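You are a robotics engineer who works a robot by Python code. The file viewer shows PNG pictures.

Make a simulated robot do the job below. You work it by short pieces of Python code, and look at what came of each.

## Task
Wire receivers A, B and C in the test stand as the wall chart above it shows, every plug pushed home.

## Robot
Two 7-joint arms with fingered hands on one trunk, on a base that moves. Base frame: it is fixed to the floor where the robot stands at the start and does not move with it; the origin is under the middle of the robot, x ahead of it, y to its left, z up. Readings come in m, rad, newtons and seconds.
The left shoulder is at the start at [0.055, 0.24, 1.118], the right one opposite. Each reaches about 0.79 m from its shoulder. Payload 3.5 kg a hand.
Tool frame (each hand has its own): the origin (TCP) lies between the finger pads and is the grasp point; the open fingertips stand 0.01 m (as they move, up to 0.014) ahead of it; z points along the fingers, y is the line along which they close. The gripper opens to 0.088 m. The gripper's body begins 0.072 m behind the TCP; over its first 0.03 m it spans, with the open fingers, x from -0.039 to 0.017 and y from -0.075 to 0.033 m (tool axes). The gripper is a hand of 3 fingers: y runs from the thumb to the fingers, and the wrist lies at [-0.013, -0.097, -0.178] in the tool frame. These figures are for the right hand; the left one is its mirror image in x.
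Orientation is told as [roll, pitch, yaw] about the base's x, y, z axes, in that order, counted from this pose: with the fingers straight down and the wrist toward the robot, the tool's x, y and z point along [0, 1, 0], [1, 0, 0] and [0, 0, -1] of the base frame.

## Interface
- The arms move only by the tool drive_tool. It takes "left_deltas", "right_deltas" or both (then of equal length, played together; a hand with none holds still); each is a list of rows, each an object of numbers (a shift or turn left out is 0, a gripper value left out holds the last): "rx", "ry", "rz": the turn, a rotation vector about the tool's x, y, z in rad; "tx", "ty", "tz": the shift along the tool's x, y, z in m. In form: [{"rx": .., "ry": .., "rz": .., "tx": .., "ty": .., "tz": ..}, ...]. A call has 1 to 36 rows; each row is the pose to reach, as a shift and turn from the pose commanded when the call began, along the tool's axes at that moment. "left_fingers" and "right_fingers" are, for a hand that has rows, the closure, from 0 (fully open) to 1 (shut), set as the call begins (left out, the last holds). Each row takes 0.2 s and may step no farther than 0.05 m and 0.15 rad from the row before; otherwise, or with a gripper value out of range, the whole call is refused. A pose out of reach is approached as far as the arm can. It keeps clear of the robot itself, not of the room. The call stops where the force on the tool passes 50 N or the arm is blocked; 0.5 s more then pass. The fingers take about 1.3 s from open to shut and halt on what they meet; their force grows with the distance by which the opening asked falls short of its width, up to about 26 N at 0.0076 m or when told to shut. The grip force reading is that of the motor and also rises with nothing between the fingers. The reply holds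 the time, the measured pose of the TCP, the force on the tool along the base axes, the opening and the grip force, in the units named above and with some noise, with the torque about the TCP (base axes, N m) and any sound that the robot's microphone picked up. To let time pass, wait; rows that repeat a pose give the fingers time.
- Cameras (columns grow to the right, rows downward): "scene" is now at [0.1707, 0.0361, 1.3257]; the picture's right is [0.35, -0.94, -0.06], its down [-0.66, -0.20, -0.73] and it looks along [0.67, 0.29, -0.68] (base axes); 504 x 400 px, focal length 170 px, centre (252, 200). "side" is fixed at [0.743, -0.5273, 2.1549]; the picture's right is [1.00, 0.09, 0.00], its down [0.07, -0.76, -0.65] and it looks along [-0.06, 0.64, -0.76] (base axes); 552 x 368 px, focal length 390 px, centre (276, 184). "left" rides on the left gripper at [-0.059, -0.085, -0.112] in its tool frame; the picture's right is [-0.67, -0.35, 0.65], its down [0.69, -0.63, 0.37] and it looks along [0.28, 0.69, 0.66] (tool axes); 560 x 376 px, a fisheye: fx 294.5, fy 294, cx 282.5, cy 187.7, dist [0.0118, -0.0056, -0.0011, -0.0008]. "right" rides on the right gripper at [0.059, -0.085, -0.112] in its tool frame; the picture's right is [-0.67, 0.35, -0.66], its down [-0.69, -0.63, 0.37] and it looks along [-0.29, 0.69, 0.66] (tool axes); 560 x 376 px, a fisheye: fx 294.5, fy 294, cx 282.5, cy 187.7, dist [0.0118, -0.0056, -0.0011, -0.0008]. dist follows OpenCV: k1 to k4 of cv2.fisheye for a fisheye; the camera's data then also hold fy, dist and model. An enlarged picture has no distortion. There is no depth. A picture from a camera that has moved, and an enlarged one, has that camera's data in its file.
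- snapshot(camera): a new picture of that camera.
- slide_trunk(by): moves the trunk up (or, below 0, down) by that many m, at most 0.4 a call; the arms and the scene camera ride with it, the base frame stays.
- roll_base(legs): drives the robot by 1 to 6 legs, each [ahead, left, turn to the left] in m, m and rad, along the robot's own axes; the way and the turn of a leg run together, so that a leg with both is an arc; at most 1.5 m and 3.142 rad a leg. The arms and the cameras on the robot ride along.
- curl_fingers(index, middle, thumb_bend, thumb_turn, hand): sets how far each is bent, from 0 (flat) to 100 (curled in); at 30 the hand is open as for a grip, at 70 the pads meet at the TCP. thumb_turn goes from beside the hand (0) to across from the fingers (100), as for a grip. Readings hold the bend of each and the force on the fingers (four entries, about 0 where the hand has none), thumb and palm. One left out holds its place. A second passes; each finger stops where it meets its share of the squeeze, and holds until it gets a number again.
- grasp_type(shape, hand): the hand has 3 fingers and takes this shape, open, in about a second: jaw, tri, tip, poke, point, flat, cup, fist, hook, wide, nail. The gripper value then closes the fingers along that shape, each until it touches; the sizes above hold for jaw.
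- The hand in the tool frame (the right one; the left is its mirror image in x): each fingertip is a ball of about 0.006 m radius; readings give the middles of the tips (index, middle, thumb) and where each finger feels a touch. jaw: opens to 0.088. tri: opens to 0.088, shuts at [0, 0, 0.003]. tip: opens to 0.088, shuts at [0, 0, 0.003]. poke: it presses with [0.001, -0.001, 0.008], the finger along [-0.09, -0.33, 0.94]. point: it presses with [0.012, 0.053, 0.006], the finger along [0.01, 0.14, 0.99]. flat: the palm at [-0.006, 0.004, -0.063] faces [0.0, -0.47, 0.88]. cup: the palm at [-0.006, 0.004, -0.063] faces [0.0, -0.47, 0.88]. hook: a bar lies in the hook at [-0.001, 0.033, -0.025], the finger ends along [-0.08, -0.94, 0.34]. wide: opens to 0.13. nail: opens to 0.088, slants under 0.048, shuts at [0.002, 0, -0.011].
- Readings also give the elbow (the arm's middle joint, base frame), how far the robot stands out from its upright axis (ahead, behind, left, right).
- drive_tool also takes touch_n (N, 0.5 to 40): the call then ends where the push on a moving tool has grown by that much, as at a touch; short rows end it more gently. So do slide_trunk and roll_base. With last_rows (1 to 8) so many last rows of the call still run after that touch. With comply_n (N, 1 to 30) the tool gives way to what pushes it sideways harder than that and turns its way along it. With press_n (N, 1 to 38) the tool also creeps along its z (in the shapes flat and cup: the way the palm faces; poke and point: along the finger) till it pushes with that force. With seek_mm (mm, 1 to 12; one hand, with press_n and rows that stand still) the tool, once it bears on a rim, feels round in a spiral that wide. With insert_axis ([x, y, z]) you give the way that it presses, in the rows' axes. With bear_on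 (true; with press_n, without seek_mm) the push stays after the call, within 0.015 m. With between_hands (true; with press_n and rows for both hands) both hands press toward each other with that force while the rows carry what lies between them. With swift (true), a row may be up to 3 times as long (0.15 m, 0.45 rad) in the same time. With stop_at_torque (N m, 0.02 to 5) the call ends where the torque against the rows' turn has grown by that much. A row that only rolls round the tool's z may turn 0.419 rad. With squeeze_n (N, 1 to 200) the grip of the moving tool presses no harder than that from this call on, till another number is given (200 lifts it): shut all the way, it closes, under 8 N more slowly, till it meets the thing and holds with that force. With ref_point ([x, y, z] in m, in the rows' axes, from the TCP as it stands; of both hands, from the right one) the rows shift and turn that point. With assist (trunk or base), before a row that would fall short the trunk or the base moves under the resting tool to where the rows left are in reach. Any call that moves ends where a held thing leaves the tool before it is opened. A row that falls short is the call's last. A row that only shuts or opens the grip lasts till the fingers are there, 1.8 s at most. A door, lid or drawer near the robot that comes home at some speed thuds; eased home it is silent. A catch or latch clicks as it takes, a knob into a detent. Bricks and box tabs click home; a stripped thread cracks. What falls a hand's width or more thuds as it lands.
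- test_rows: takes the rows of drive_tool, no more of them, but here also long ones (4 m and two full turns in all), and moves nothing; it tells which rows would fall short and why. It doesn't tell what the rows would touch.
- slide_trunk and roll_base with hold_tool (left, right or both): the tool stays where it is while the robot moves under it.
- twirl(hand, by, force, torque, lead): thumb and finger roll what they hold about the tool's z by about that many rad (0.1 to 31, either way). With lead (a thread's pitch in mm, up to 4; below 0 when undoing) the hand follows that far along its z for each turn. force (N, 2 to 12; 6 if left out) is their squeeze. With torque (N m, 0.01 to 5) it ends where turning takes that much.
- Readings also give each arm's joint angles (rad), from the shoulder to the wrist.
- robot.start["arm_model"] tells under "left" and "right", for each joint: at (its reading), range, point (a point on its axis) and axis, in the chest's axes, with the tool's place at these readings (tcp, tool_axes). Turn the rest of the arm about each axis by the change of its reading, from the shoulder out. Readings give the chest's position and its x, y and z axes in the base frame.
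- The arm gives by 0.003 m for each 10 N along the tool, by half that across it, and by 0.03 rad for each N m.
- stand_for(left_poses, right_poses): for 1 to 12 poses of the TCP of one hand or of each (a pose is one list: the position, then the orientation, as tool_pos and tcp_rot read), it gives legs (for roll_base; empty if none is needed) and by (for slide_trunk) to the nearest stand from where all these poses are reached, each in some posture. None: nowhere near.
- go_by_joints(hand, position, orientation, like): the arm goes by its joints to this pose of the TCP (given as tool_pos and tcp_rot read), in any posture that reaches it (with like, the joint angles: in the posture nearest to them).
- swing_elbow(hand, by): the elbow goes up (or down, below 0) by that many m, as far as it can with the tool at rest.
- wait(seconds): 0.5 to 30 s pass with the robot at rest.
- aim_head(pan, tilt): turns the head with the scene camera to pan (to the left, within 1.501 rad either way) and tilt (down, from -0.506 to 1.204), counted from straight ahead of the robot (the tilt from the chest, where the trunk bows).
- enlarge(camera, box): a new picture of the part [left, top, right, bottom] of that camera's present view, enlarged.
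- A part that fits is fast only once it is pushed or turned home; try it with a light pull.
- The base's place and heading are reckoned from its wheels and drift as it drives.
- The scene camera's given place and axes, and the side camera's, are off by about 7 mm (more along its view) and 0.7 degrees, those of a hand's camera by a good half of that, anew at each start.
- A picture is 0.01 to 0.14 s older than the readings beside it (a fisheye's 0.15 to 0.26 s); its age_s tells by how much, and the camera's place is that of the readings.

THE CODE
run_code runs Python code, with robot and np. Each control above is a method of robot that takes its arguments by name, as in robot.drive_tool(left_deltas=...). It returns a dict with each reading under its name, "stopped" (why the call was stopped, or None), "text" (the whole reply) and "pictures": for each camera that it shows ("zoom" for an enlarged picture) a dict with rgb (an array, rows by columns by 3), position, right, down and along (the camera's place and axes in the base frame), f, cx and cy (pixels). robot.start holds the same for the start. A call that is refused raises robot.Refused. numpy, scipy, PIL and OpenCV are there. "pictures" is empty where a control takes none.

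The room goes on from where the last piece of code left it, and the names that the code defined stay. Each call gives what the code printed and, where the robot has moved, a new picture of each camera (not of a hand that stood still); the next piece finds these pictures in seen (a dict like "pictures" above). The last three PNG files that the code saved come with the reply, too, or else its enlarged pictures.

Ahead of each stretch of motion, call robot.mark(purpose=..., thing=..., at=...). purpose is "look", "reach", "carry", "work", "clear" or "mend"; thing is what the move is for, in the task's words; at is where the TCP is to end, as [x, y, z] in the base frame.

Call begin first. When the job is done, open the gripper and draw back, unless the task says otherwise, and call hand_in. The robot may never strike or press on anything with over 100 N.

Request:
begin()

```text
The code runs in /workdir/runs/start0.
time: 0.0
left_tool_pos: [0.3123, 0.3827, 1.2405]
left_tcp_rot: [0.0, 0.0, -0.003]
left_contact_force: [0.1, 0.2, 0.3]
left_torque: [0.02, 0.0, 0.0]
left_width: 0.0876
left_grip_force: 0.1
left_shape: jaw
left_bend: [30.0, 30.0, 30.0, 97.0]
left_finger forces: [0.1, 0.1, 0.0, 0.0, 0.0, 0.0]
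left_fingertips: [[-0.0049, 0.0483, 0.0015], [0.0089, 0.0501, 0.0028], [0.0008, -0.0501, 0.0007]]
left_joint angles: [-0.295, 1.787, 1.499, 1.969, 2.749, -2.339, 1.484]
left_elbow: [0.0744, 0.5271, 1.2083]
right_tool_pos: [0.3988, 0.0681, 1.3095]
right_tcp_rot: [0.0, 0.002, 0.001]
right_contact_force: [-0.3, 0.2, 0.4]
right_torque: [0.02, 0.0, -0.01]
right_width: 0.0875
right_grip_force: 0.1
right_shape: jaw
right_bend: [30.0, 30.0, 30.0, 97.0]
right_finger forces: [0.1, 0.0, 0.0, 0.1, 0.0, 0.0]
right_fingertips: [[0.0051, 0.0491, 0.0018], [-0.0095, 0.0501, 0.003], [-0.0004, -0.05, 0.0009]]
right_joint angles: [2.751, 0.627, -1.522, 1.351, -1.831, 1.969, -2.487]
right_elbow: [0.2324, -0.2152, 1.4079]
trunk travel left (down, up): [-0.2, 0.255]
robot x, y, heading: [0.0036, 0.0029, 0.004]
stands out: [0.464, 0.23, 0.599, 0.291]
chest position: [0.0247, 0.0015, 1.1213]
chest axes: [[0.9849, -0.0003, -0.1729], [0.0, 1.0, -0.0017], [0.1729, 0.0017, 0.9849]]
head pan, tilt: [0.363, 0.59]
at 0 s; pictures: scene, right, left, side
```

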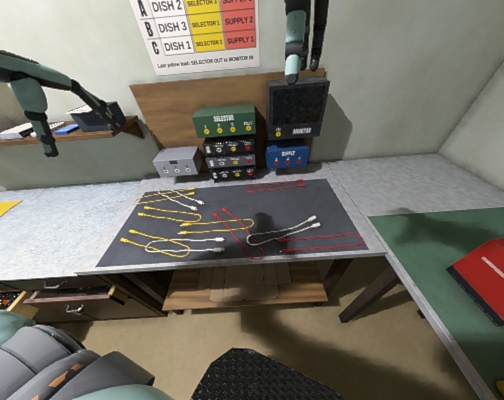

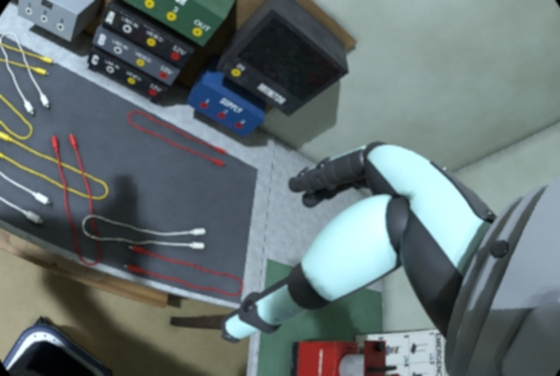

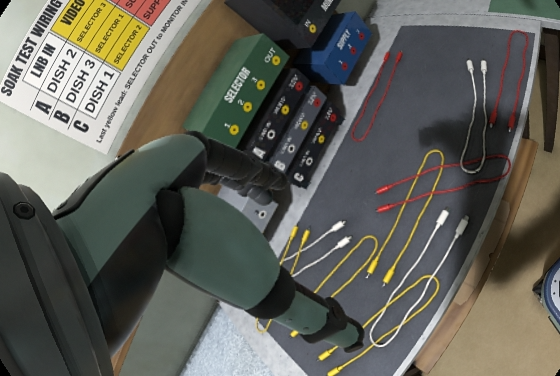

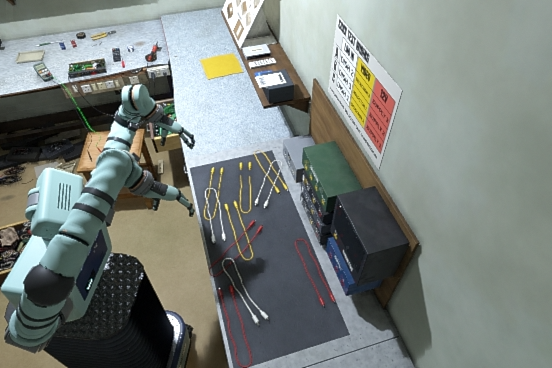

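```python
import numpy as np, cv2
from PIL import Image
print(robot.start.keys())
print(robot.start['arm_model'])
for k,v in robot.start['pictures'].items():
    print(k,{a:b for a,b in v.items() if a!='rgb'})
r=robot.enlarge(camera='side',box=[310,0,420,180])
r=robot.enlarge(camera='scene',box=[140,90,330,200])
r=robot.enlarge(camera='left',box=[0,0,210,170])
```

```text
dict_keys(['stopped', 'text', 'time', 'left_tool_pos', 'left_tcp_rot', 'left_contact_force', 'left_torque', 'left_width', 'left_grip_force', 'left_shape', 'left_bend', 'left_finger forces', 'left_fingertips', 'left_joint angles', 'left_elbow', 'right_tool_pos', 'right_tcp_rot', 'right_contact_force', 'right_torque', 'right_width', 'right_grip_force', 'right_shape', 'right_bend', 'right_finger forces', 'right_fingertips', 'right_joint angles', 'right_elbow', 'trunk travel left (down, up)', 'robot x, y, heading', 'stands out', 'chest position', 'chest axes', 'head pan, tilt', 'pictures', 'arm_model'])
{'left': {'at': [-0.29409, 1.78634, 1.49906, 1.96873, 2.74837, -2.33857, 1.48301], 'range': [[-1.15192, 2.96706], [-0.40143, 2.56563], [-2.56563, 2.56563], [0.03491, 2.51327], [-2.86234, 2.86234], [-2.86234, 2.86234], [-3.00197, 3.00197]], 'point': [[0.0374, 0.1711, 0.0012], [0.0316, 0.2382, 0.0021], [0.0293, 0.3263, 0.0219], [0.0343, 0.5263, 0.0944], [0.0684, 0.4989, 0.1798], [0.1339, 0.3903, 0.3271], [0.1742, 0.3904, 0.2897]], 'axis': [[0.0009, -0.9548, -0.2972], [0.9576, 0.0864, -0.2748], [0.0252, -0.9754, -0.219], [0.9346, 0.1008, -0.3413], [-0.337, 0.5587, -0.7578], [-0.954, -0.0743, -0.2906], [-0.7318, -0.0014, 0.6815]], 'slides': [False, False, False, False, False, False, False], 'tcp': [0.2603, 0.378, 0.1689], 'tool_axes': [[0.0009, 1.0, 0.003], [0.9847, -0.0014, 0.1743], [0.1743, 0.0028, -0.9847]]},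 'right': {'at': [2.75081, 0.62622, -1.52193, 1.35088, -1.83155, 1.96838, -2.48622], 'range': [[-1.15192, 2.96706], [-0.40143, 2.56563], [-2.56563, 2.56563], [0.03491, 2.51327], [-2.86234, 2.86234], [-2.86234, 2.86234], [-3.00197, 3.00197]], 'point': [[0.0375, -0.175, 0.0006], [0.045, -0.2311, 0.0371], [0.0775, -0.2355, 0.1213], [0.1553, -0.217, 0.3185], [0.179, -0.1366, 0.3652], [0.2087, 0.0504, 0.4091], [0.2489, 0.0505, 0.3715]], 'axis': [[-0.0003, -0.9558, 0.2939], [0.9254, -0.1117, -0.3622], [0.3589, -0.0489, 0.9321], [-0.9302, 0.0631, 0.3615], [0.153, 0.9621, 0.2256], [0.005, 0.689, -0.7248], [0.7305, 0.0022, -0.6829]], 'slides': [False, False, False, False, False, False, False], 'tcp': [0.3348, 0.0636, 0.2507], 'tool_axes': [[0.0, 1.0, 0.0033], [0.985, -0.0006, 0.1724], [0.1724, 0.0033, -0.985]]}}
scene {'position': array([0.1707, 0.0361, 1.3257]), 'right': array([ 0.3492, -0.9351, -0.0597]), 'down': array([-0.6564, -0.1987, -0.7278]), 'along': array([ 0.6687,  0.2933, -0.6832]), 'f': 169.6, 'cx': 252.0, 'cy': 200.0, 'age_s': 0.029}
right {'position': array([0.3148, 0.1277, 1.4212]), 'right': array([ 0.3491, -0.6707,  0.6546]), 'down': array([-0.6319, -0.6842, -0.3641]), 'along': array([ 0.692 , -0.2864, -0.6626]), 'f': 294.5, 'cx': 282.5, 'cy': 187.7, 'fy': 294.0, 'dist': array([ 0.0118, -0.0056, -0.0011, -0.0008]), 'model': 'fisheye', 'age_s': 0.224}
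left {'position': array([0.2258, 0.3238, 1.3535]), 'right': array([-0.3506, -0.6707, -0.6537]), 'down': array([-0.6298,  0.6854, -0.3654]), 'along': array([ 0.6932,  0.2836, -0.6627]), 'f': 294.5, 'cx': 282.5, 'cy': 187.7, 'fy': 294.0, 'dist': array([ 0.0118, -0.0056, -0.0011, -0.0008]), 'model': 'fisheye', 'age_s': 0.177}
side {'position': array([ 0.743 , -0.5273,  2.1549]), 'right': array([0.9955, 0.0948, 0.    ]), 'down': array([ 0.0724, -0.76  , -0.6459]), 'along': array([-0.0612,  0.643 , -0.7634]), 'f': 390.4, 'cx': 276.0, 'cy': 184.0, 'age_s': 0.037}
at 0 s; pictures: 002_zoom.png, 003_zoom.png, 004_zoom.png
```

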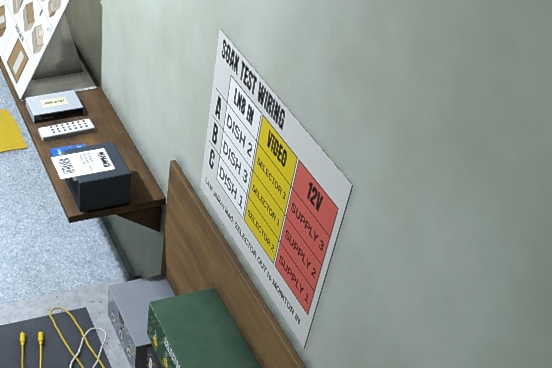

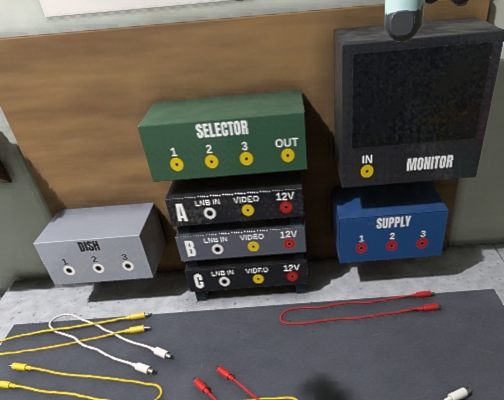

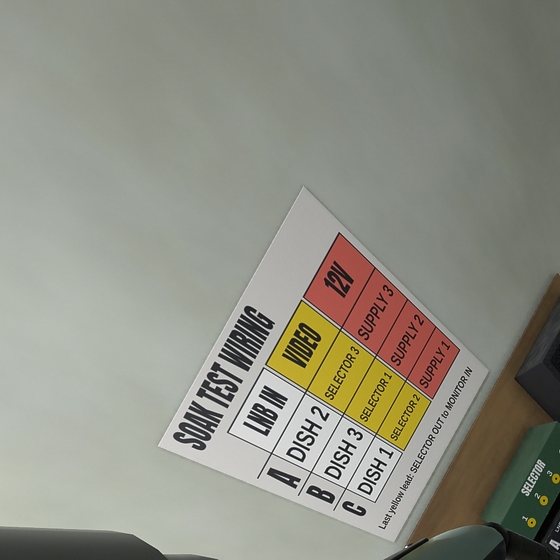

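```python
Z={}
Z['s1']=robot.enlarge(camera='side',box=[185,140,315,250])['pictures']['zoom']
Z['s2']=robot.enlarge(camera='side',box=[200,210,380,368])['pictures']['zoom']
Z['c1']=robot.enlarge(camera='scene',box=[100,170,250,280])['pictures']['zoom']
for k,v in Z.items(): print(k,{a:b for a,b in v.items() if a!='rgb'},v['rgb'].shape)
```

```text
s1 {'position': array([ 0.743 , -0.5273,  2.1549]), 'right': array([0.9955, 0.0948, 0.    ]), 'down': array([ 0.0724, -0.76  , -0.6459]), 'along': array([-0.0612,  0.643 , -0.7634]), 'f': 1306.2, 'cx': 363.0, 'cy': 147.2, 'age_s': 0.037} (368, 552, 3)
s2 {'position': array([ 0.743 , -0.5273,  2.1549]), 'right': array([0.9955, 0.0948, 0.    ]), 'down': array([ 0.0724, -0.76  , -0.6459]), 'along': array([-0.0612,  0.643 , -0.7634]), 'f': 909.4, 'cx': 243.4, 'cy': -60.6, 'age_s': 0.037} (368, 552, 3)
c1 {'position': array([0.1707, 0.0361, 1.3257]), 'right': array([ 0.3492, -0.9351, -0.0597]), 'down': array([-0.6564, -0.1987, -0.7278]), 'along': array([ 0.6687,  0.2933, -0.6832]), 'f': 569.8, 'cx': 510.7, 'cy': 116.0, 'age_s': 0.029} (400, 504, 3)
at 0 s; pictures: 005_zoom.png, 006_zoom.png, 007_zoom.png
```

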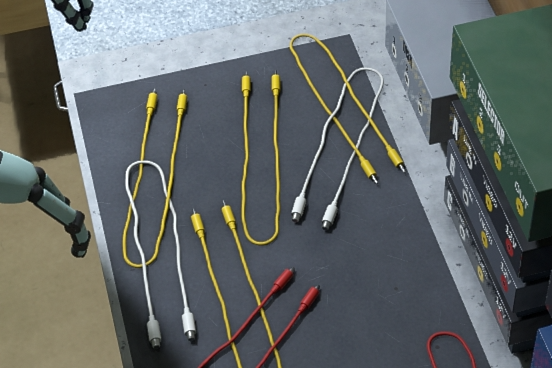

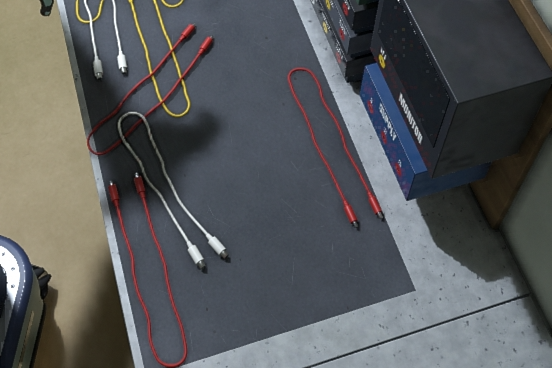

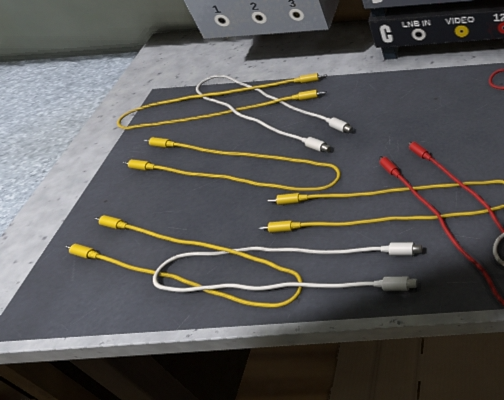

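```python
def zoom(cam,box,name=None):
    z=robot.enlarge(camera=cam,box=[int(b) for b in box])['pictures']['zoom']
    if name: Z[name]=z
    return z
def ray(c,u,v):
    if c.get('model')=='fisheye':
        K=np.array([[c['f'],0,c['cx']],[0,c['fy'],c['cy']],[0,0,1.]])
        p=cv2.fisheye.undistortPoints(np.array([[[u,v]]],float),K,np.array(c['dist'],float))[0,0]
        x,y=p
    else:
        x=(u-c['cx'])/c['f'];y=(v-c['cy'])/c.get('fy',c['f'])
    d=np.array(c['right'])*x+np.array(c['down'])*y+np.array(c['along'])
    return np.array(c['position'],float),d/np.linalg.norm(d)
def proj(c,P):
    P=np.array(P,float)-c['position']
    q=np.array([P@c['right'],P@c['down'],P@c['along']])
    if c.get('model')=='fisheye':
        r=np.hypot(q[0],q[1]);th=np.arctan2(r,q[2]);k=c['dist']
        td=th*(1+k[0]*th**2+k[1]*th**4+k[2]*th**6+k[3]*th**8)
        return np.array([c['cx']+c['f']*td*q[0]/r,c['cy']+c['fy']*td*q[1]/r])
    return np.array([c['cx']+c['f']*q[0]/q[2],c['cy']+c.get('fy',c['f'])*q[1]/q[2]])
def tri(rays):
    A=np.zeros((3,3));b=np.zeros(3)
    for o,d in rays:
        M=np.eye(3)-np.outer(d,d);A+=M;b+=M@o
    P=np.linalg.solve(A,b)
    return P,[float(np.linalg.norm(np.cross(P-o,d))) for o,d in rays]
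def onz(c,u,v,z):
    o,d=ray(c,u,v);return o+d*(z-o[2])/d[2]
def save(img,name,s=1):
    im=Image.fromarray(np.asarray(img).astype(np.uint8))
    if s!=1: im=im.resize((int(im.width*s),int(im.height*s)),Image.LANCZOS)
    im.save(name)
np.set_printoptions(precision=4,suppress=True)
a=zoom('scene',[185,105,290,188],'c_rec');b=zoom('side',[280,150,372,270],'s_rec');c=zoom('left',[200,20,380,220],'l_rec')
save(a['rgb'],'a.png',2);save(b['rgb'],'b.png',2);save(c['rgb'],'c.png',2)
for k in ['c_rec','s_rec','l_rec']: print(k,{a:b for a,b in Z[k].items() if a!='rgb'},Z[k]['rgb'].shape)
```

```text
c_rec {'position': array([0.1707, 0.0361, 1.3257]), 'right': array([ 0.3492, -0.9351, -0.0597]), 'down': array([-0.6564, -0.1987, -0.7278]), 'along': array([ 0.6687,  0.2933, -0.6832]), 'f': 813.9, 'cx': 321.6, 'cy': 456.8, 'age_s': 0.029} (400, 504, 3)
s_rec {'position': array([ 0.743 , -0.5273,  2.1549]), 'right': array([0.9955, 0.0948, 0.    ]), 'down': array([ 0.0724, -0.76  , -0.6459]), 'along': array([-0.0612,  0.643 , -0.7634]), 'f': 1197.3, 'cx': 122.7, 'cy': 104.3, 'age_s': 0.037} (368, 552, 3)
l_rec {'position': array([0.2258, 0.3238, 1.3535]), 'right': array([-0.3506, -0.6707, -0.6537]), 'down': array([-0.6298,  0.6854, -0.3654]), 'along': array([ 0.6932,  0.2836, -0.6627]), 'f': 716.7, 'cx': 257.0, 'cy': 477.8, 'age_s': 0.177} (560, 560, 3)
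at 0 s; pictures: a.png, b.png, c.png
```

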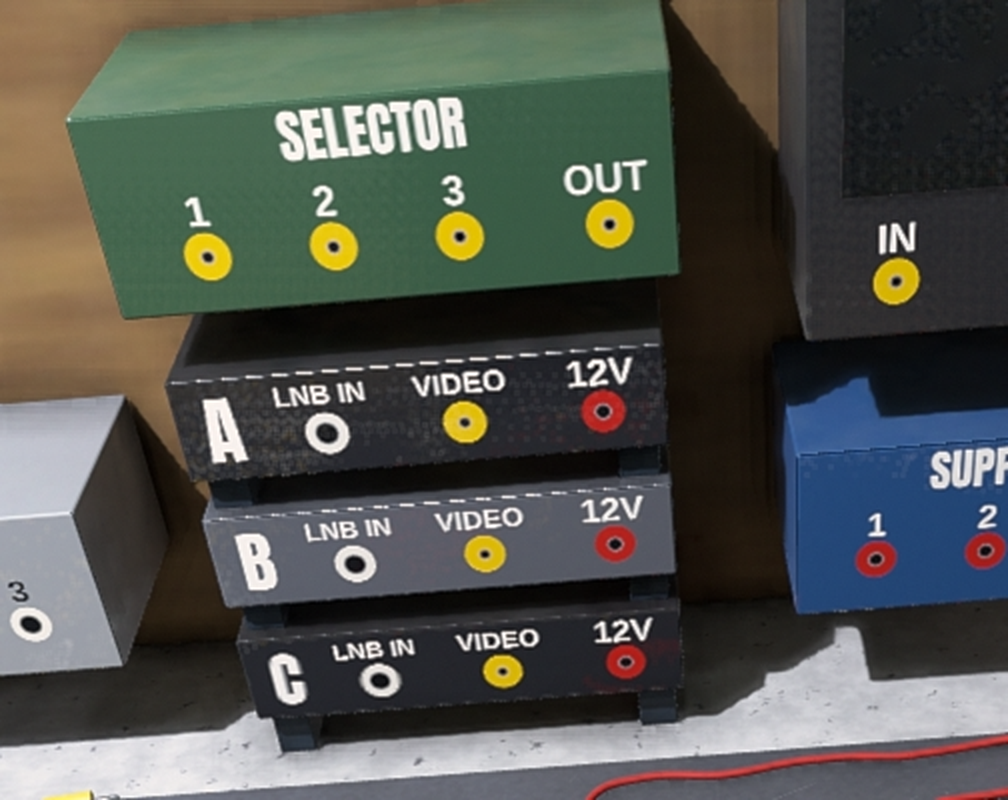

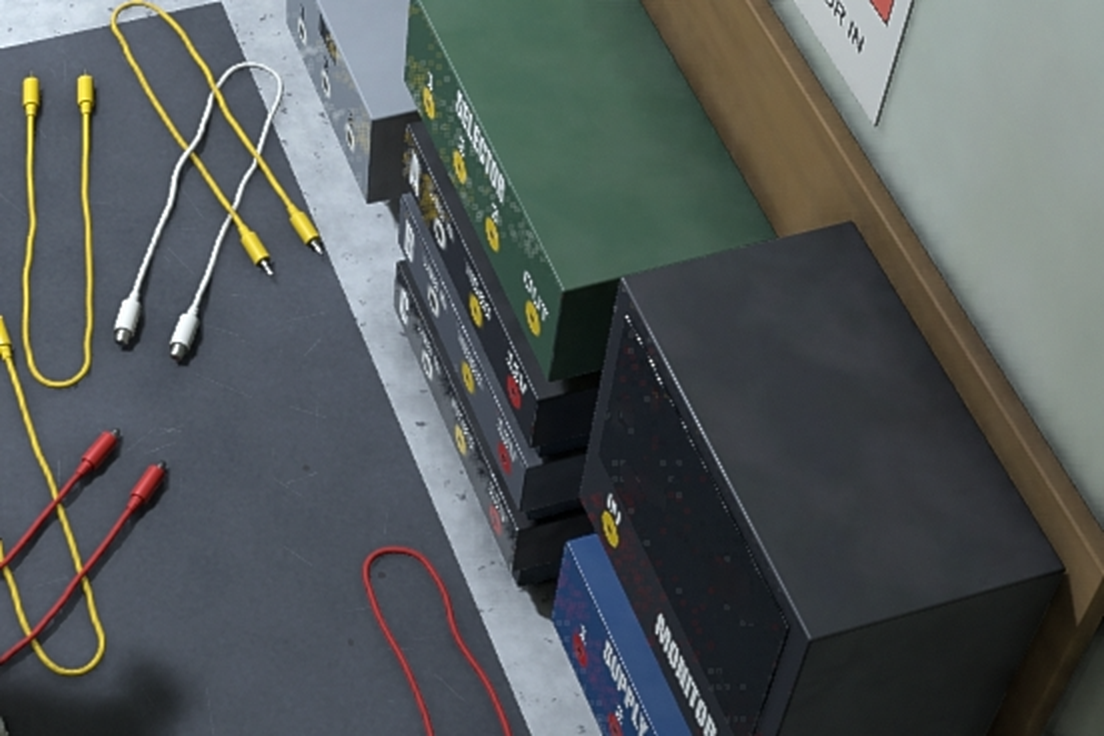

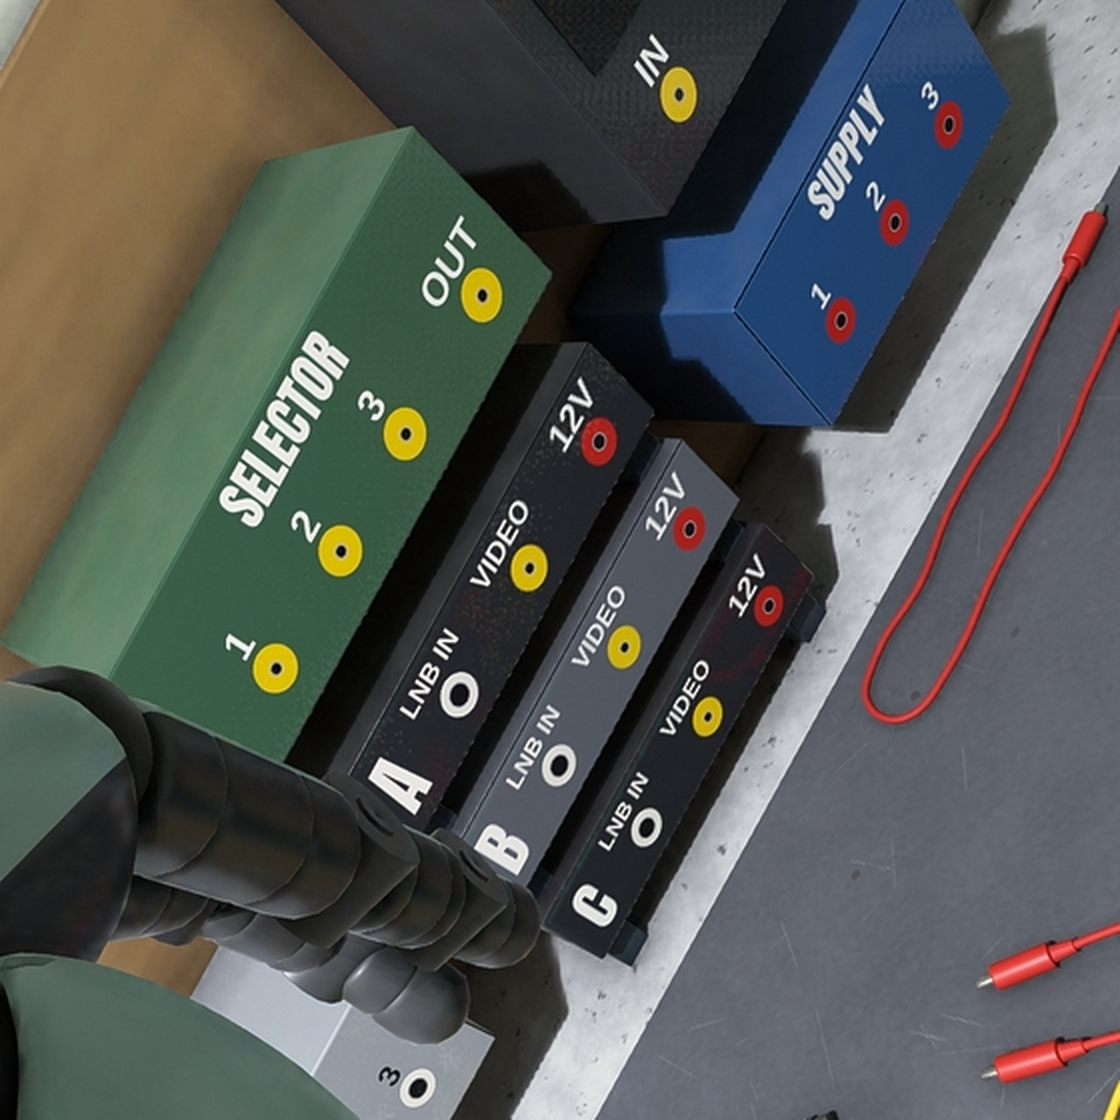

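```python
a=zoom('right',[10,0,270,150],'r_rec');b=zoom('scene',[145,125,229,192],'c_dish');c=zoom('scene',[250,112,334,179],'c_sup')
save(a['rgb'],'a.png',2);save(b['rgb'],'b.png',2);save(c['rgb'],'c.png',2)
for k in ['r_rec','c_dish','c_sup']: print(k,{a:b for a,b in Z[k].items() if a!='rgb'},Z[k]['rgb'].shape)
```

```text
r_rec {'position': array([0.3148, 0.1277, 1.4212]), 'right': array([ 0.3491, -0.6707,  0.6546]), 'down': array([-0.6319, -0.6842, -0.3641]), 'along': array([ 0.692 , -0.2864, -0.6626]), 'f': 266.5, 'cx': 571.2, 'cy': 571.2, 'age_s': 0.224} (560, 560, 3)
c_dish {'position': array([0.1707, 0.0361, 1.3257]), 'right': array([ 0.3492, -0.9351, -0.0597]), 'down': array([-0.6564, -0.1987, -0.7278]), 'along': array([ 0.6687,  0.2933, -0.6832]), 'f': 1012.4, 'cx': 640.1, 'cy': 447.8, 'age_s': 0.029} (400, 504, 3)
c_sup {'position': array([0.1707, 0.0361, 1.3257]), 'right': array([ 0.3492, -0.9351, -0.0597]), 'down': array([-0.6564, -0.1987, -0.7278]), 'along': array([ 0.6687,  0.2933, -0.6832]), 'f': 1012.4, 'cx': 13.2, 'cy': 525.4, 'age_s': 0.029} (400, 504, 3)
at 0 s; pictures: a.png, b.png, c.png
```

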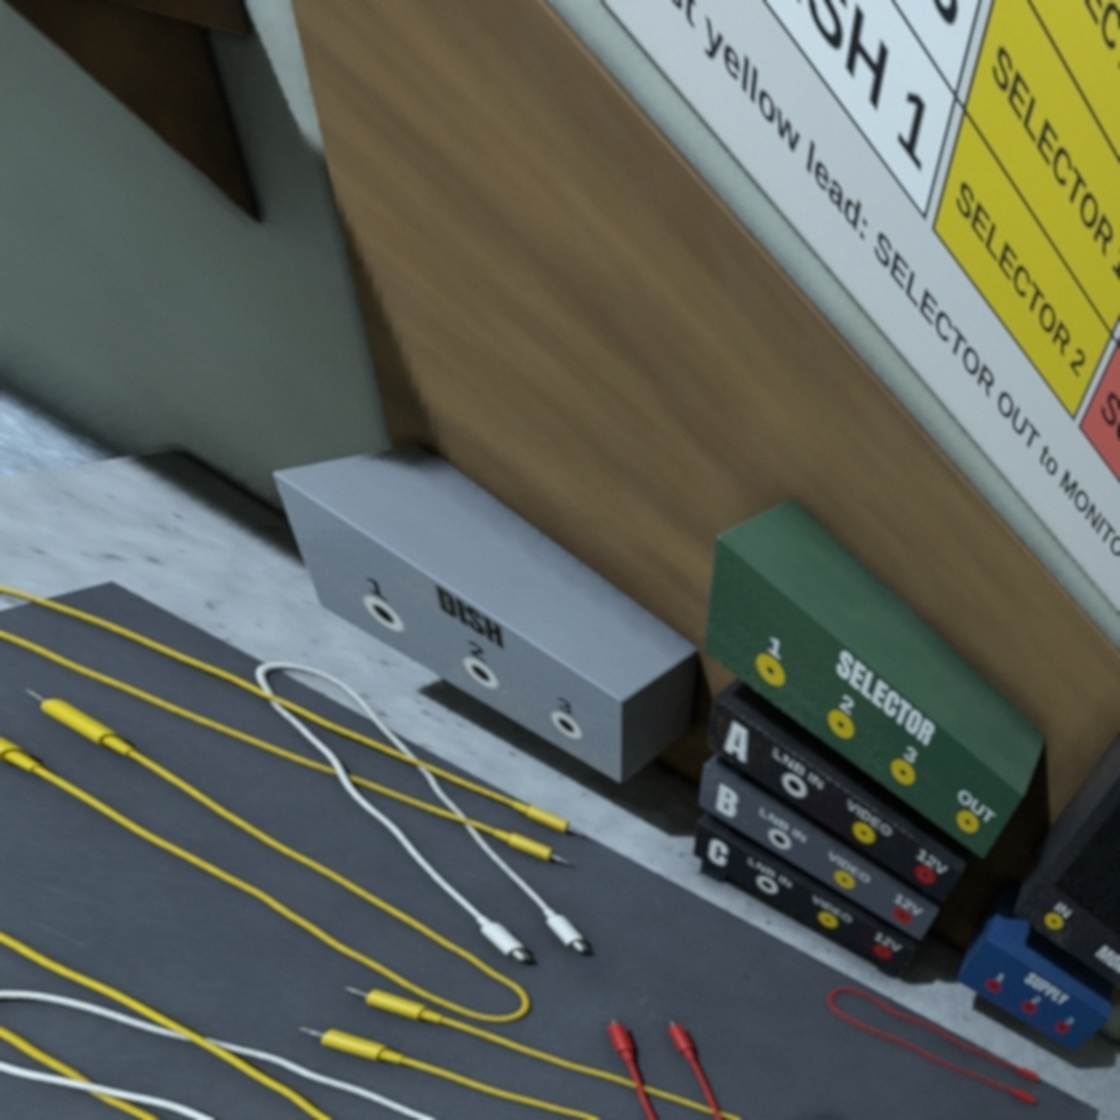

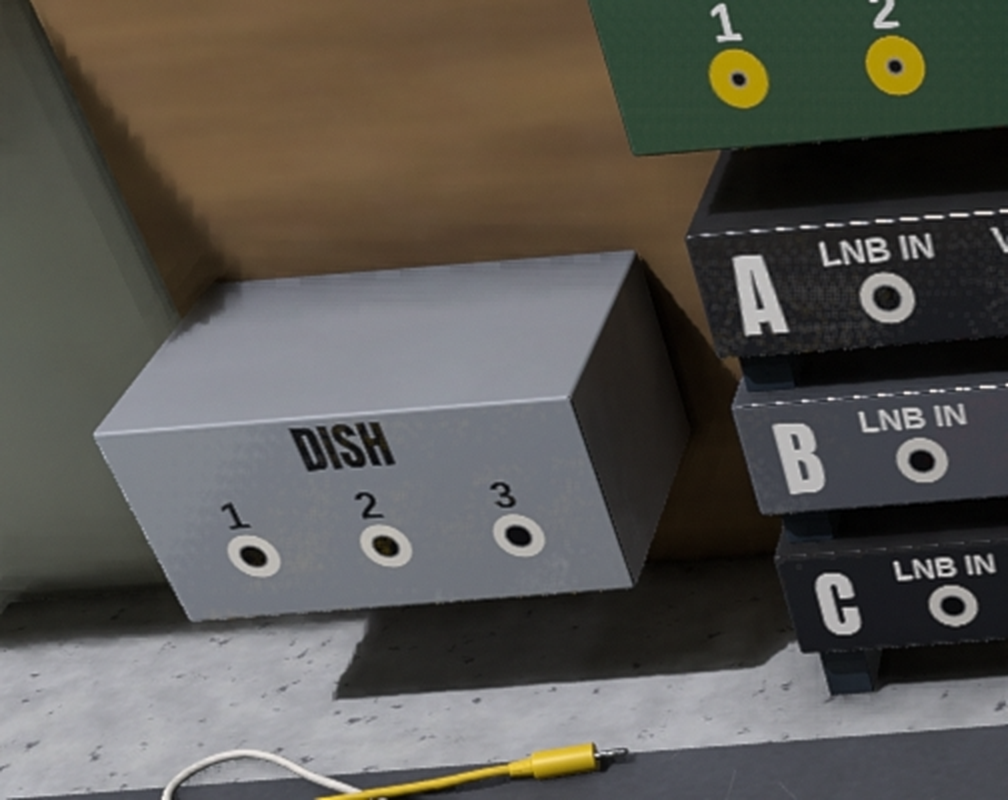

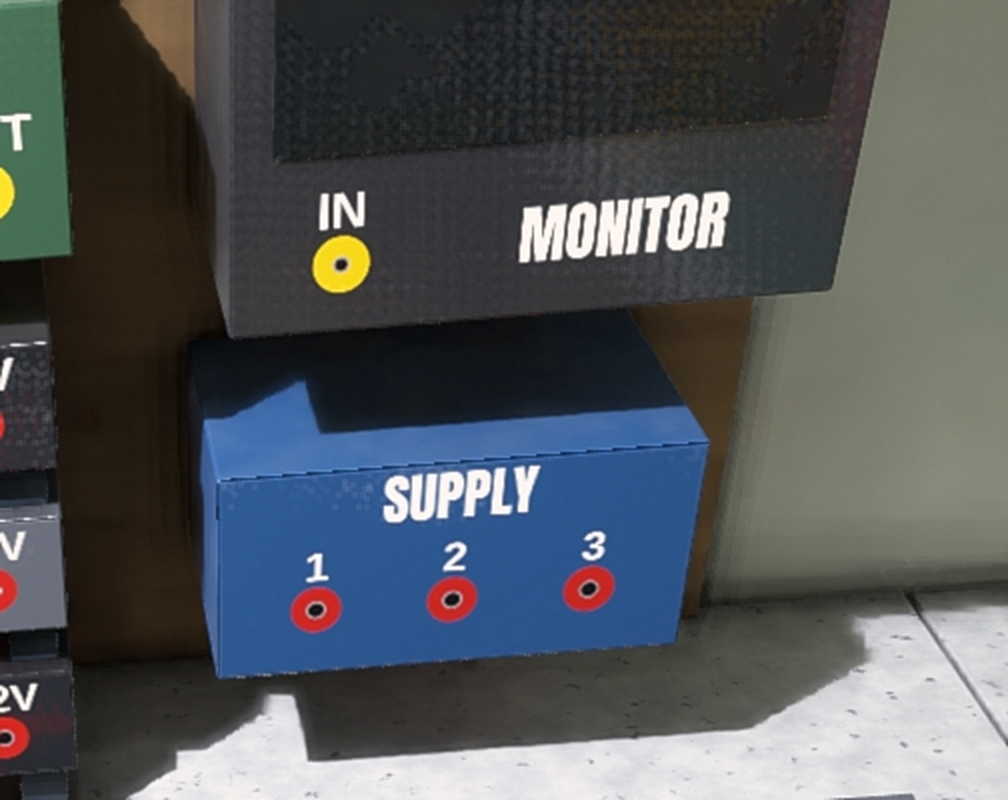

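```python
obs={ # coordinates in 2x pictures
'c_rec':{'S1':(207.5,257),'S2':(333.5,246.5),'S3':(459.5,236.5),'SO':(609.5,224.5),'MI':(896,281.5),'AL':(327,433.5),'AV':(465,422.5),'AP':(603.5,411.5),'BL':(355.5,564.5),'BV':(485,554),'BP':(615,544),'CL':(380.5,680.5),'CV':(503,671.5),'CP':(625.5,662.5),'P1':(875.5,559),'P2':(985.5,551),'D3':(31,624.5)},
'c_dish':{'D1':(254,555.5),'D2':(386,545.5),'D3':(519,535.5)},
'c_sup':{'P3':(588.5,589),'P2':(452,599.5),'P1':(315.5,609.5),'MI':(341.5,264.5)},
'l_rec':{'S1':(276,668.5),'S2':(341,551),'S3':(405.5,434),'SO':(482.5,295.5),'MI':(679,94.5),'AL':(459.5,694.5),'AV':(529,568),'AP':(598.5,442),'BL':(558,765),'BV':(624,647),'BP':(689.5,529),'CL':(646,828),'CV':(707.5,717),'CP':(768.5,606),'P1':(841,320.5),'P2':(895,222),'P3':(948.5,124.5),'D3':(418,1087)},
'r_rec':{'D1':(383,612),'D2':(480.5,671.5),'D3':(566.5,724),'S1':(770,670),'S2':(841.5,724.5),'S3':(903,772),'SO':(967.5,821.5),'AL':(795,785.5),'AV':(864,832.5),'AP':(925,874.5),'BL':(780,839),'BV':(845,880),'BP':(903,915.5),'CL':(767,884.5),'CV':(828,919.5),'CP':(883,951),'MI':(1054,921),'P1':(994,985.5),'P2':(1030,1007),'P3':(1064,1027)},
's_rec':{'S1':(429,101),'S2':(460,167),'S3':(492,235),'SO':(533,318),'MI':(610,527),'AL':(440,231),'AV':(476,309),'AP':(514,390),'BL':(433,298),'BV':(468,377),'BP':(505,458),'CL':(427,362),'CV':(460,439),'CP':(496,519),'P1':(580,650),'D1':(302,31),'D2':(326,82),'D3':(350,135)}}
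names=sorted({n for o in obs.values() for n in o})
S={}
for n in names:
    R=[ray(Z[k],o[n][0]/2,o[n][1]/2) for k,o in obs.items() if n in o]
    P,e=tri(R);S[n]=P
    print(n,P,np.round(np.array(e)*1000,1))
```

```text
AL [0.775  0.4467 0.9787] [4.3 6.  3.5 7.6]
AP [0.8229 0.3244 0.9809] [3.  5.8 3.  7.9]
AV [0.799  0.3854 0.9798] [3.6 5.8 3.2 7.4]
BL [0.7742 0.4465 0.9086] [5.1 7.  3.5 8.4]
BP [0.823  0.3239 0.9103] [2.6 7.2 3.6 7.5]
BV [0.7986 0.3849 0.9092] [3.6 7.  3.3 7.5]
CL [0.7737 0.4463 0.8379] [5.6 8.6 3.4 8.6]
CP [0.8225 0.3239 0.8398] [3.2 8.4 3.6 8.1]
CV [0.7978 0.3848 0.839 ] [4.5 8.5 3.5 8.1]
D1 [0.6691 0.7067 0.8895] [7.4 2.2 5.3]
D2 [0.6903 0.6559 0.8897] [7.1 1.4 5.8]
D3 [0.7119 0.607  0.8845] [5.7 5.9 8.9 3.8 8.8]
MI [0.8728 0.1982 1.0329] [1.4 1.5 5.1 3.2 8.2]
P1 [0.8708 0.2022 0.8925] [1.  1.1 7.6 3.1 8. ]
P2 [0.8888 0.1494 0.8936] [0.9 1.1 5.8 4.3]
P3 [0.9111 0.098  0.8931] [2.2 5.7 5. ]
S1 [0.7624 0.4806 1.064 ] [4.8 4.1 2.8 6.7]
S2 [0.783  0.4279 1.0648] [3.7 4.1 3.2 6.2]
S3 [0.803  0.376  1.0656] [3.  3.8 3.  5.9]
SO [0.8272 0.315  1.0665] [2.6 4.2 2.9 6.5]
at 0 s; pictures: none, as the robot has not moved
```

```python
a=zoom('left',[270,190,490,376],'l_m1');b=zoom('left',[340,20,550,230],'l_m2');c=zoom('scene',[110,205,194,272],'c_m1')
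save(a['rgb'],'a.png',2);save(b['rgb'],'b.png',2);save(c['rgb'],'c.png',2)
for k in ['l_m1','l_m2','c_m1']: print(k,{a:b for a,b in Z[k].items() if a!='rgb'},Z[k]['rgb'].shape)
```

```text
l_m1 {'position': array([0.2258, 0.3238, 1.3535]), 'right': array([-0.3506, -0.6707, -0.6537]), 'down': array([-0.6298,  0.6854, -0.3654]), 'along': array([ 0.6932,  0.2836, -0.6627]), 'f': 519.2, 'cx': 25.3, 'cy': 34.7, 'age_s': 0.177} (560, 560, 3)
l_m2 {'position': array([0.2258, 0.3238, 1.3535]), 'right': array([-0.3506, -0.6707, -0.6537]), 'down': array([-0.6298,  0.6854, -0.3654]), 'along': array([ 0.6932,  0.2836, -0.6627]), 'f': 416.3, 'cx': -83.0, 'cy': 439.3, 'age_s': 0.177} (560, 560, 3)
c_m1 {'position': array([0.1707, 0.0361, 1.3257]), 'right': array([ 0.3492, -0.9351, -0.0597]), 'down': array([-0.6564, -0.1987, -0.7278]), 'along': array([ 0.6687,  0.2933, -0.6832]), 'f': 1012.4, 'cx': 849.0, 'cy': -29.9, 'age_s': 0.029} (400, 504, 3)
at 0 s; pictures: a.png, b.png, c.png
```

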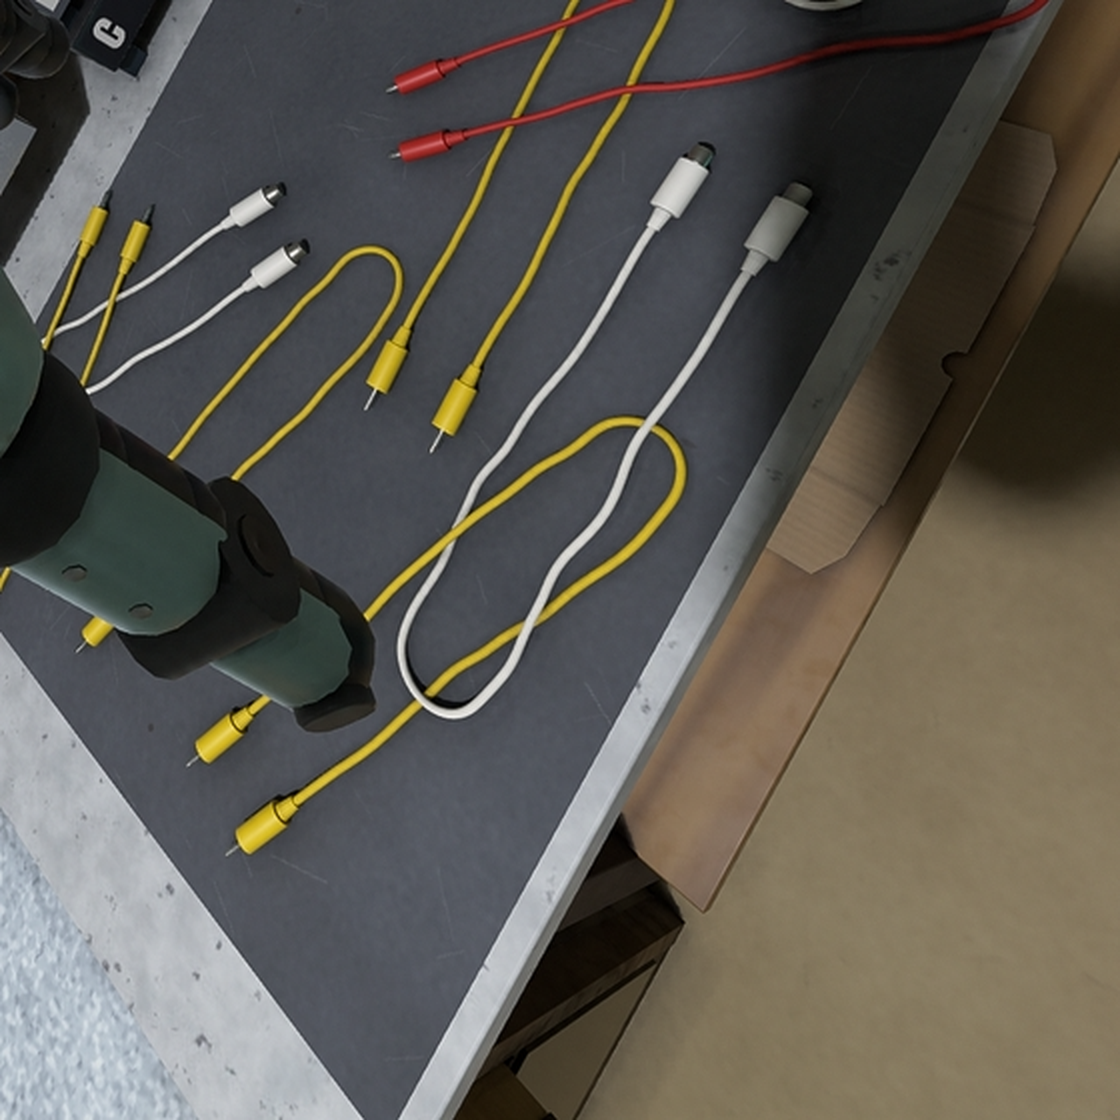

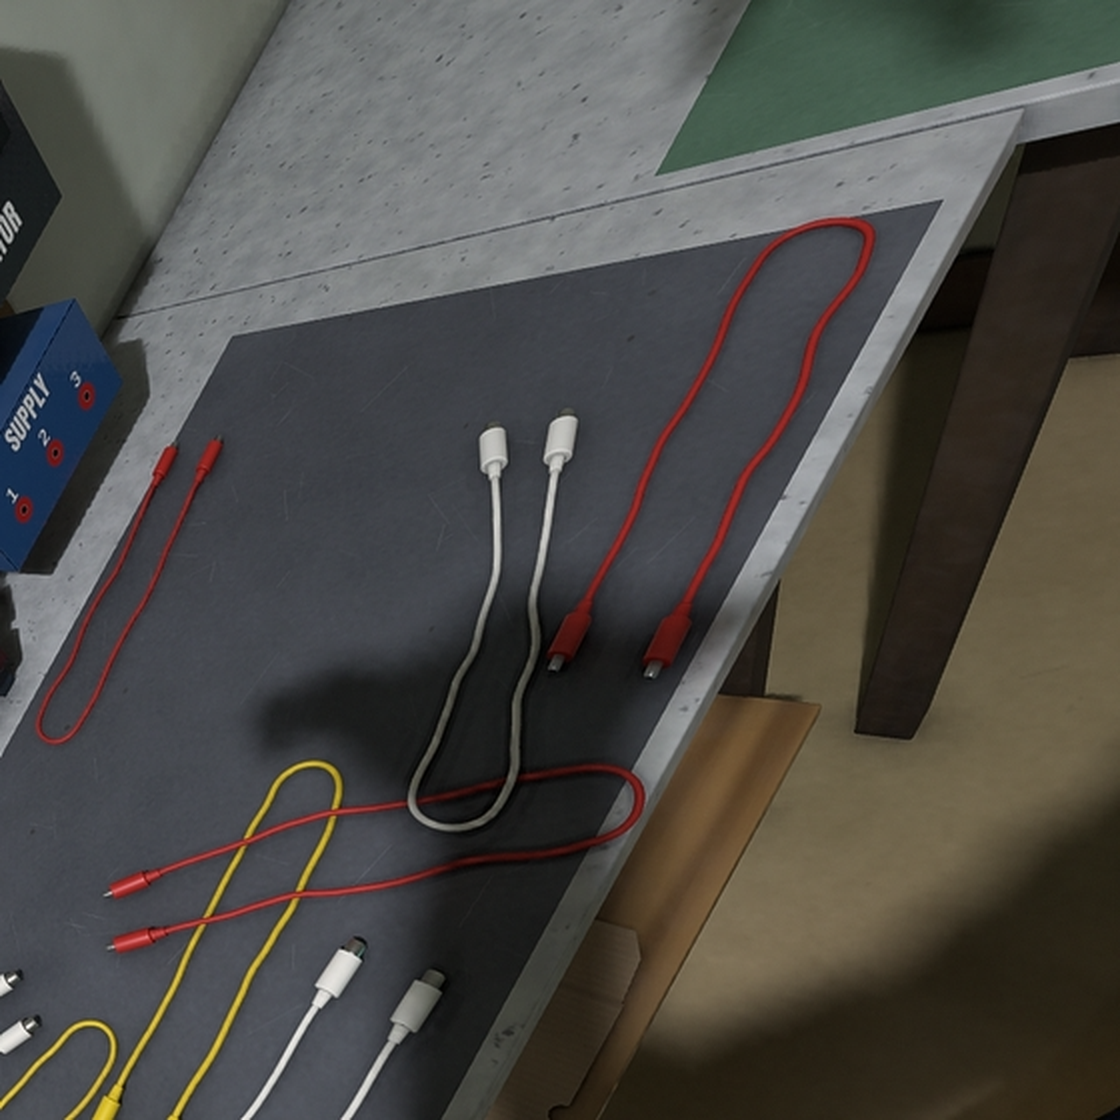

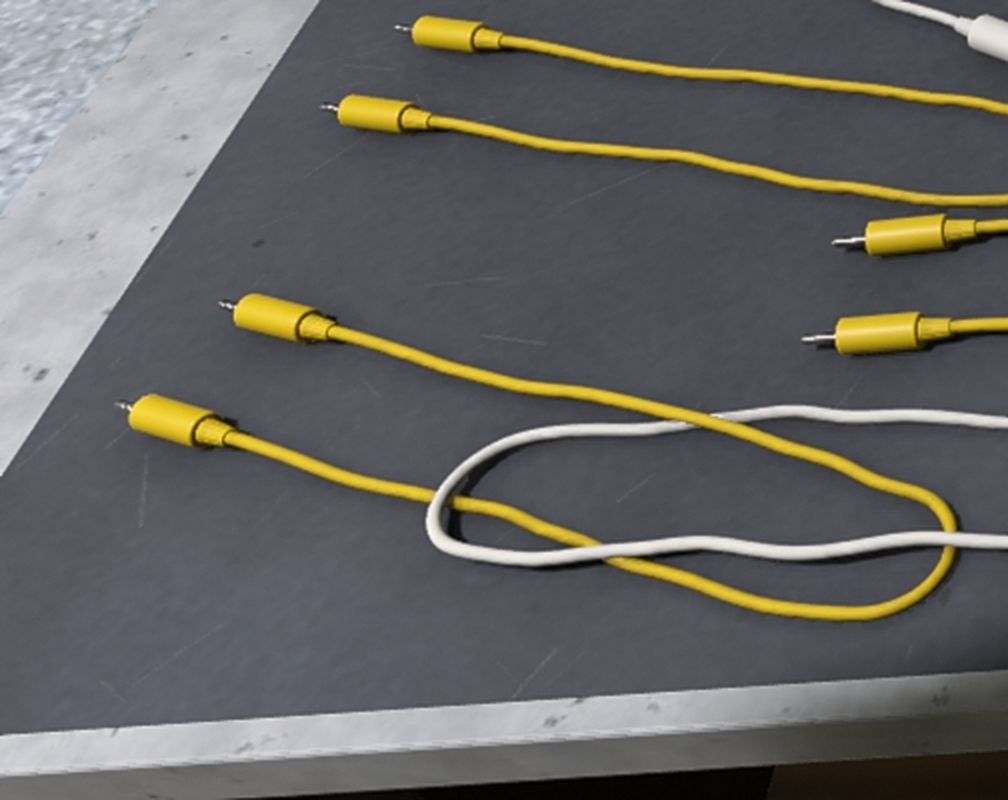

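```python
from scipy.optimize import least_squares
from scipy.spatial.transform import Rotation as Rot
# plug body centres
obs['l_m1']={'y1a':(261,828),'y1b':(221,738),'y2a':(454.5,407),'y2b':(387,367),'w1a':(777,229),'w1b':(680,187),'w2a':(272,268),'w2b':(250,209),'r1a':(424,147),'r1b':(418,78),'y4a':(135.5,242),'y4b':(93.5,228)}
obs['c_m1']={'y1a':(168,419),'y1b':(271,316),'y2a':(878,332),'y2b':(905,235),'y3a':(373,114),'y3b':(446,34)}
obs['l_m2']={'r2a':(668,641),'r2b':(570,636),'w3a':(562,438),'w3b':(493,448),'r3a':(209,457),'r3b':(165,463),'r1a':(132,940),'r1b':(129,885),'w1a':(417,1006),'w1b':(339,974),'matNR':(942,200),'matFR':(232,337)}
s1={'y1a':(152,100),'y1b':(182,101),'y3a':(246,84),'y3b':(276,83),'y2a':(198,223),'y2b':(228,214),'w1a':(154,331),'w1b':(189,324),'w2a':(298,206),'w2b':(330,214),'y4a':(367,167),'y4b':(395,158),'r1a':(285,278),'r1b':(310,296),'matNL':(75,92),'matFL':(350,34)}
s2={'r2a':(114,192),'r2b':(139,184),'w3a':(194,254),'w3b':(217,246),'r3a':(351,215),'r3b':(375,205),'matFR':(414,290)}
c1={'y1a':(82,252),'y1b':(111,222),'y3a':(140,165),'y3b':(158,142),'y2a':(280,227),'y2b':(287,199),'w1a':(395,284),'w1b':(401,249),'w2a':(316,144),'w2b':(338,125),'y4a':(308,95),'y4b':(308,78),'r1a':(388,165),'r1b':(419,150),'matFL':(153,89)}
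obs['s1']={k:(2*u,2*v) for k,(u,v) in s1.items()};obs['s2']={k:(2*u,2*v) for k,(u,v) in s2.items()};obs['c1']={k:(2*u,2*v) for k,(u,v) in c1.items()}
camof={k:{'c':'scene','s':'side','l':'left','r':'right'}[k[0]] for k in obs}
names=sorted({n for o in obs.values() for n in o})
names=[n for n in names if len({camof[k] for k,o in obs.items() if n in o})>=2]
P0=np.array([tri([ray(Z[k],o[n][0]/2,o[n][1]/2) for k,o in obs.items() if n in o])[0] for n in names])
cams=['scene','side','left','right'];sp={'scene':.005,'side':.005,'left':.003,'right':.003};sr={'scene':.008,'side':.008,'left':.005,'right':.005}
def corr(c,e):
    c=dict(c);M=np.array([c['right'],c['down'],c['along']]).T
    U,_,Vt=np.linalg.svd(M);M=U@Vt
    c['position']=np.array(c['position'])+M@e[:3]
    M=M@Rot.from_rotvec(e[3:]).as_matrix()
    c['right'],c['down'],c['along']=M.T
    return c
def res(x):
    E={c:x[6*i:6*i+6] for i,c in enumerate(cams)};P=x[24:].reshape(-1,3);r=[]
    for k,o in obs.items():
        c=corr(Z[k],E[camof[k]])
        for n,uv in o.items():
            if n in names: r+=list((proj(c,P[names.index(n)])-np.array(uv)/2)/(0.5 if n[0].isupper() else 1.2))
    for c in cams: r+=list(E[c][:3]/sp[c])+list(E[c][3:]/sr[c])
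    return np.array(r)
sol=least_squares(res,np.r_[np.zeros(24),P0.ravel()],loss='soft_l1')
E={c:sol.x[6*i:6*i+6] for i,c in enumerate(cams)};print(E,np.std(sol.fun))
PT={n:p for n,p in zip(names,sol.x[24:].reshape(-1,3))}
sk=[n for n in names if n[0].isupper()]
A=np.array([PT[n] for n in sk]);d=np.linalg.svd(A[:,:2]-A[:,:2].mean(0))[2][0];d*=np.sign(d[1])
yaw=np.arctan2(-d[0],d[1]);print('yaw',yaw)
RT=Rot.from_euler('z',yaw).as_matrix()
for n in names: print(n,PT[n],RT.T@PT[n])
```

```text
{'scene': array([ 0.0014,  0.0058, -0.013 ,  0.0039, -0.0083,  0.0018]), 'side': array([-0.0015,  0.0011, -0.0003, -0.0026, -0.0076, -0.0001]), 'left': array([-0.0003, -0.004 ,  0.0075,  0.004 , -0.0034,  0.0006]), 'right': array([-0.0016, -0.0012, -0.0028, -0.0027, -0.002 , -0.0092])} 0.4744960619135209
yaw 0.39557616981536536
AL [0.7612 0.4408 0.9872] [0.8723 0.1135 0.9872]
AP [0.8112 0.3217 0.9873] [ 0.8725 -0.0157  0.9873]
AV [0.7862 0.3812 0.9873] [0.8724 0.0488 0.9873]
BL [0.7608 0.4405 0.9181] [0.8718 0.1134 0.9181]
BP [0.8112 0.3212 0.9175] [ 0.8723 -0.0162  0.9175]
BV [0.7859 0.3808 0.9177] [0.872  0.0485 0.9177]
CL [0.7604 0.4404 0.8484] [0.8714 0.1134 0.8484]
CP [0.8108 0.3211 0.8478] [ 0.8719 -0.0161  0.8478]
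CV [0.7853 0.3806 0.8482] [0.8713 0.0486 0.8482]
D1 [0.6532 0.6964 0.8983] [0.8711 0.391  0.8983]
D2 [0.6748 0.6469 0.8978] [0.8719 0.3369 0.8978]
D3 [0.6956 0.5961 0.898 ] [0.8716 0.282  0.898 ]
MI [0.8629 0.1976 1.0374] [ 0.8724 -0.1501  1.0374]
P1 [0.8606 0.2018 0.8982] [ 0.8719 -0.1454  0.8982]
P2 [0.8806 0.1511 0.8988] [ 0.8709 -0.1999  0.8988]
P3 [0.902  0.1008 0.8988] [ 0.8712 -0.2546  0.8988]
S1 [0.748  0.4735 1.0718] [0.8727 0.1486 1.0718]
S2 [0.7693 0.4227 1.0717] [0.8728 0.0936 1.0717]
S3 [0.7902 0.3723 1.0718] [0.8726 0.0391 1.0718]
SO [0.8154 0.3126 1.0717] [ 0.8729 -0.0258  1.0717]
matFL [0.5795 0.8201 0.7985] [0.8507 0.5334 0.7985]
matFR [ 0.9371 -0.04    0.7993] [ 0.8493 -0.3981  0.7993]
r1a [0.5446 0.3793 0.8052] [0.6487 0.1402 0.8052]
r1b [0.5797 0.3548 0.8059] [0.6717 0.104  0.8059]
r2a [0.4695 0.0625 0.8083] [ 0.4573 -0.1232  0.8083]
r2b [0.5071 0.08   0.8085] [ 0.4988 -0.1216  0.8085]
r3a [0.8417 0.0634 0.8048] [ 0.8012 -0.2659  0.8048]
r3b [0.8781 0.0825 0.8056] [ 0.8421 -0.2623  0.8056]
w1a [0.3984 0.2866 0.8073] [0.4781 0.111  0.8073]
w1b [0.4385 0.3015 0.8066] [0.5209 0.1092 0.8066]
w2a [0.5474 0.4921 0.8071] [0.6947 0.2432 0.8071]
w2b [0.5895 0.4844 0.8055] [0.7306 0.2198 0.8055]
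w3a [ 0.6095 -0.0227  0.8104] [ 0.5537 -0.2558  0.8104]
w3b [ 0.6419 -0.0066  0.8084] [ 0.5898 -0.2534  0.8084]
y1a [0.3197 0.6566 0.8063] [0.548  0.4827 0.8063]
y1b [0.3615 0.6572 0.8074] [0.5868 0.4672 0.8074]
y2a [0.4217 0.4532 0.806 ] [0.5637 0.2557 0.806 ]
y2b [0.4582 0.47   0.8067] [0.6039 0.2571 0.8067]
y3a [0.4448 0.7013 0.8056] [0.6807 0.4758 0.8056]
y3b [0.4862 0.7087 0.8053] [0.7218 0.4666 0.8053]
y4a [0.6297 0.5638 0.8073] [0.7984 0.2776 0.8073]
y4b [0.6651 0.588  0.8045] [0.8403 0.2864 0.8045]
at 0 s; pictures: none, as the robot has not moved
```

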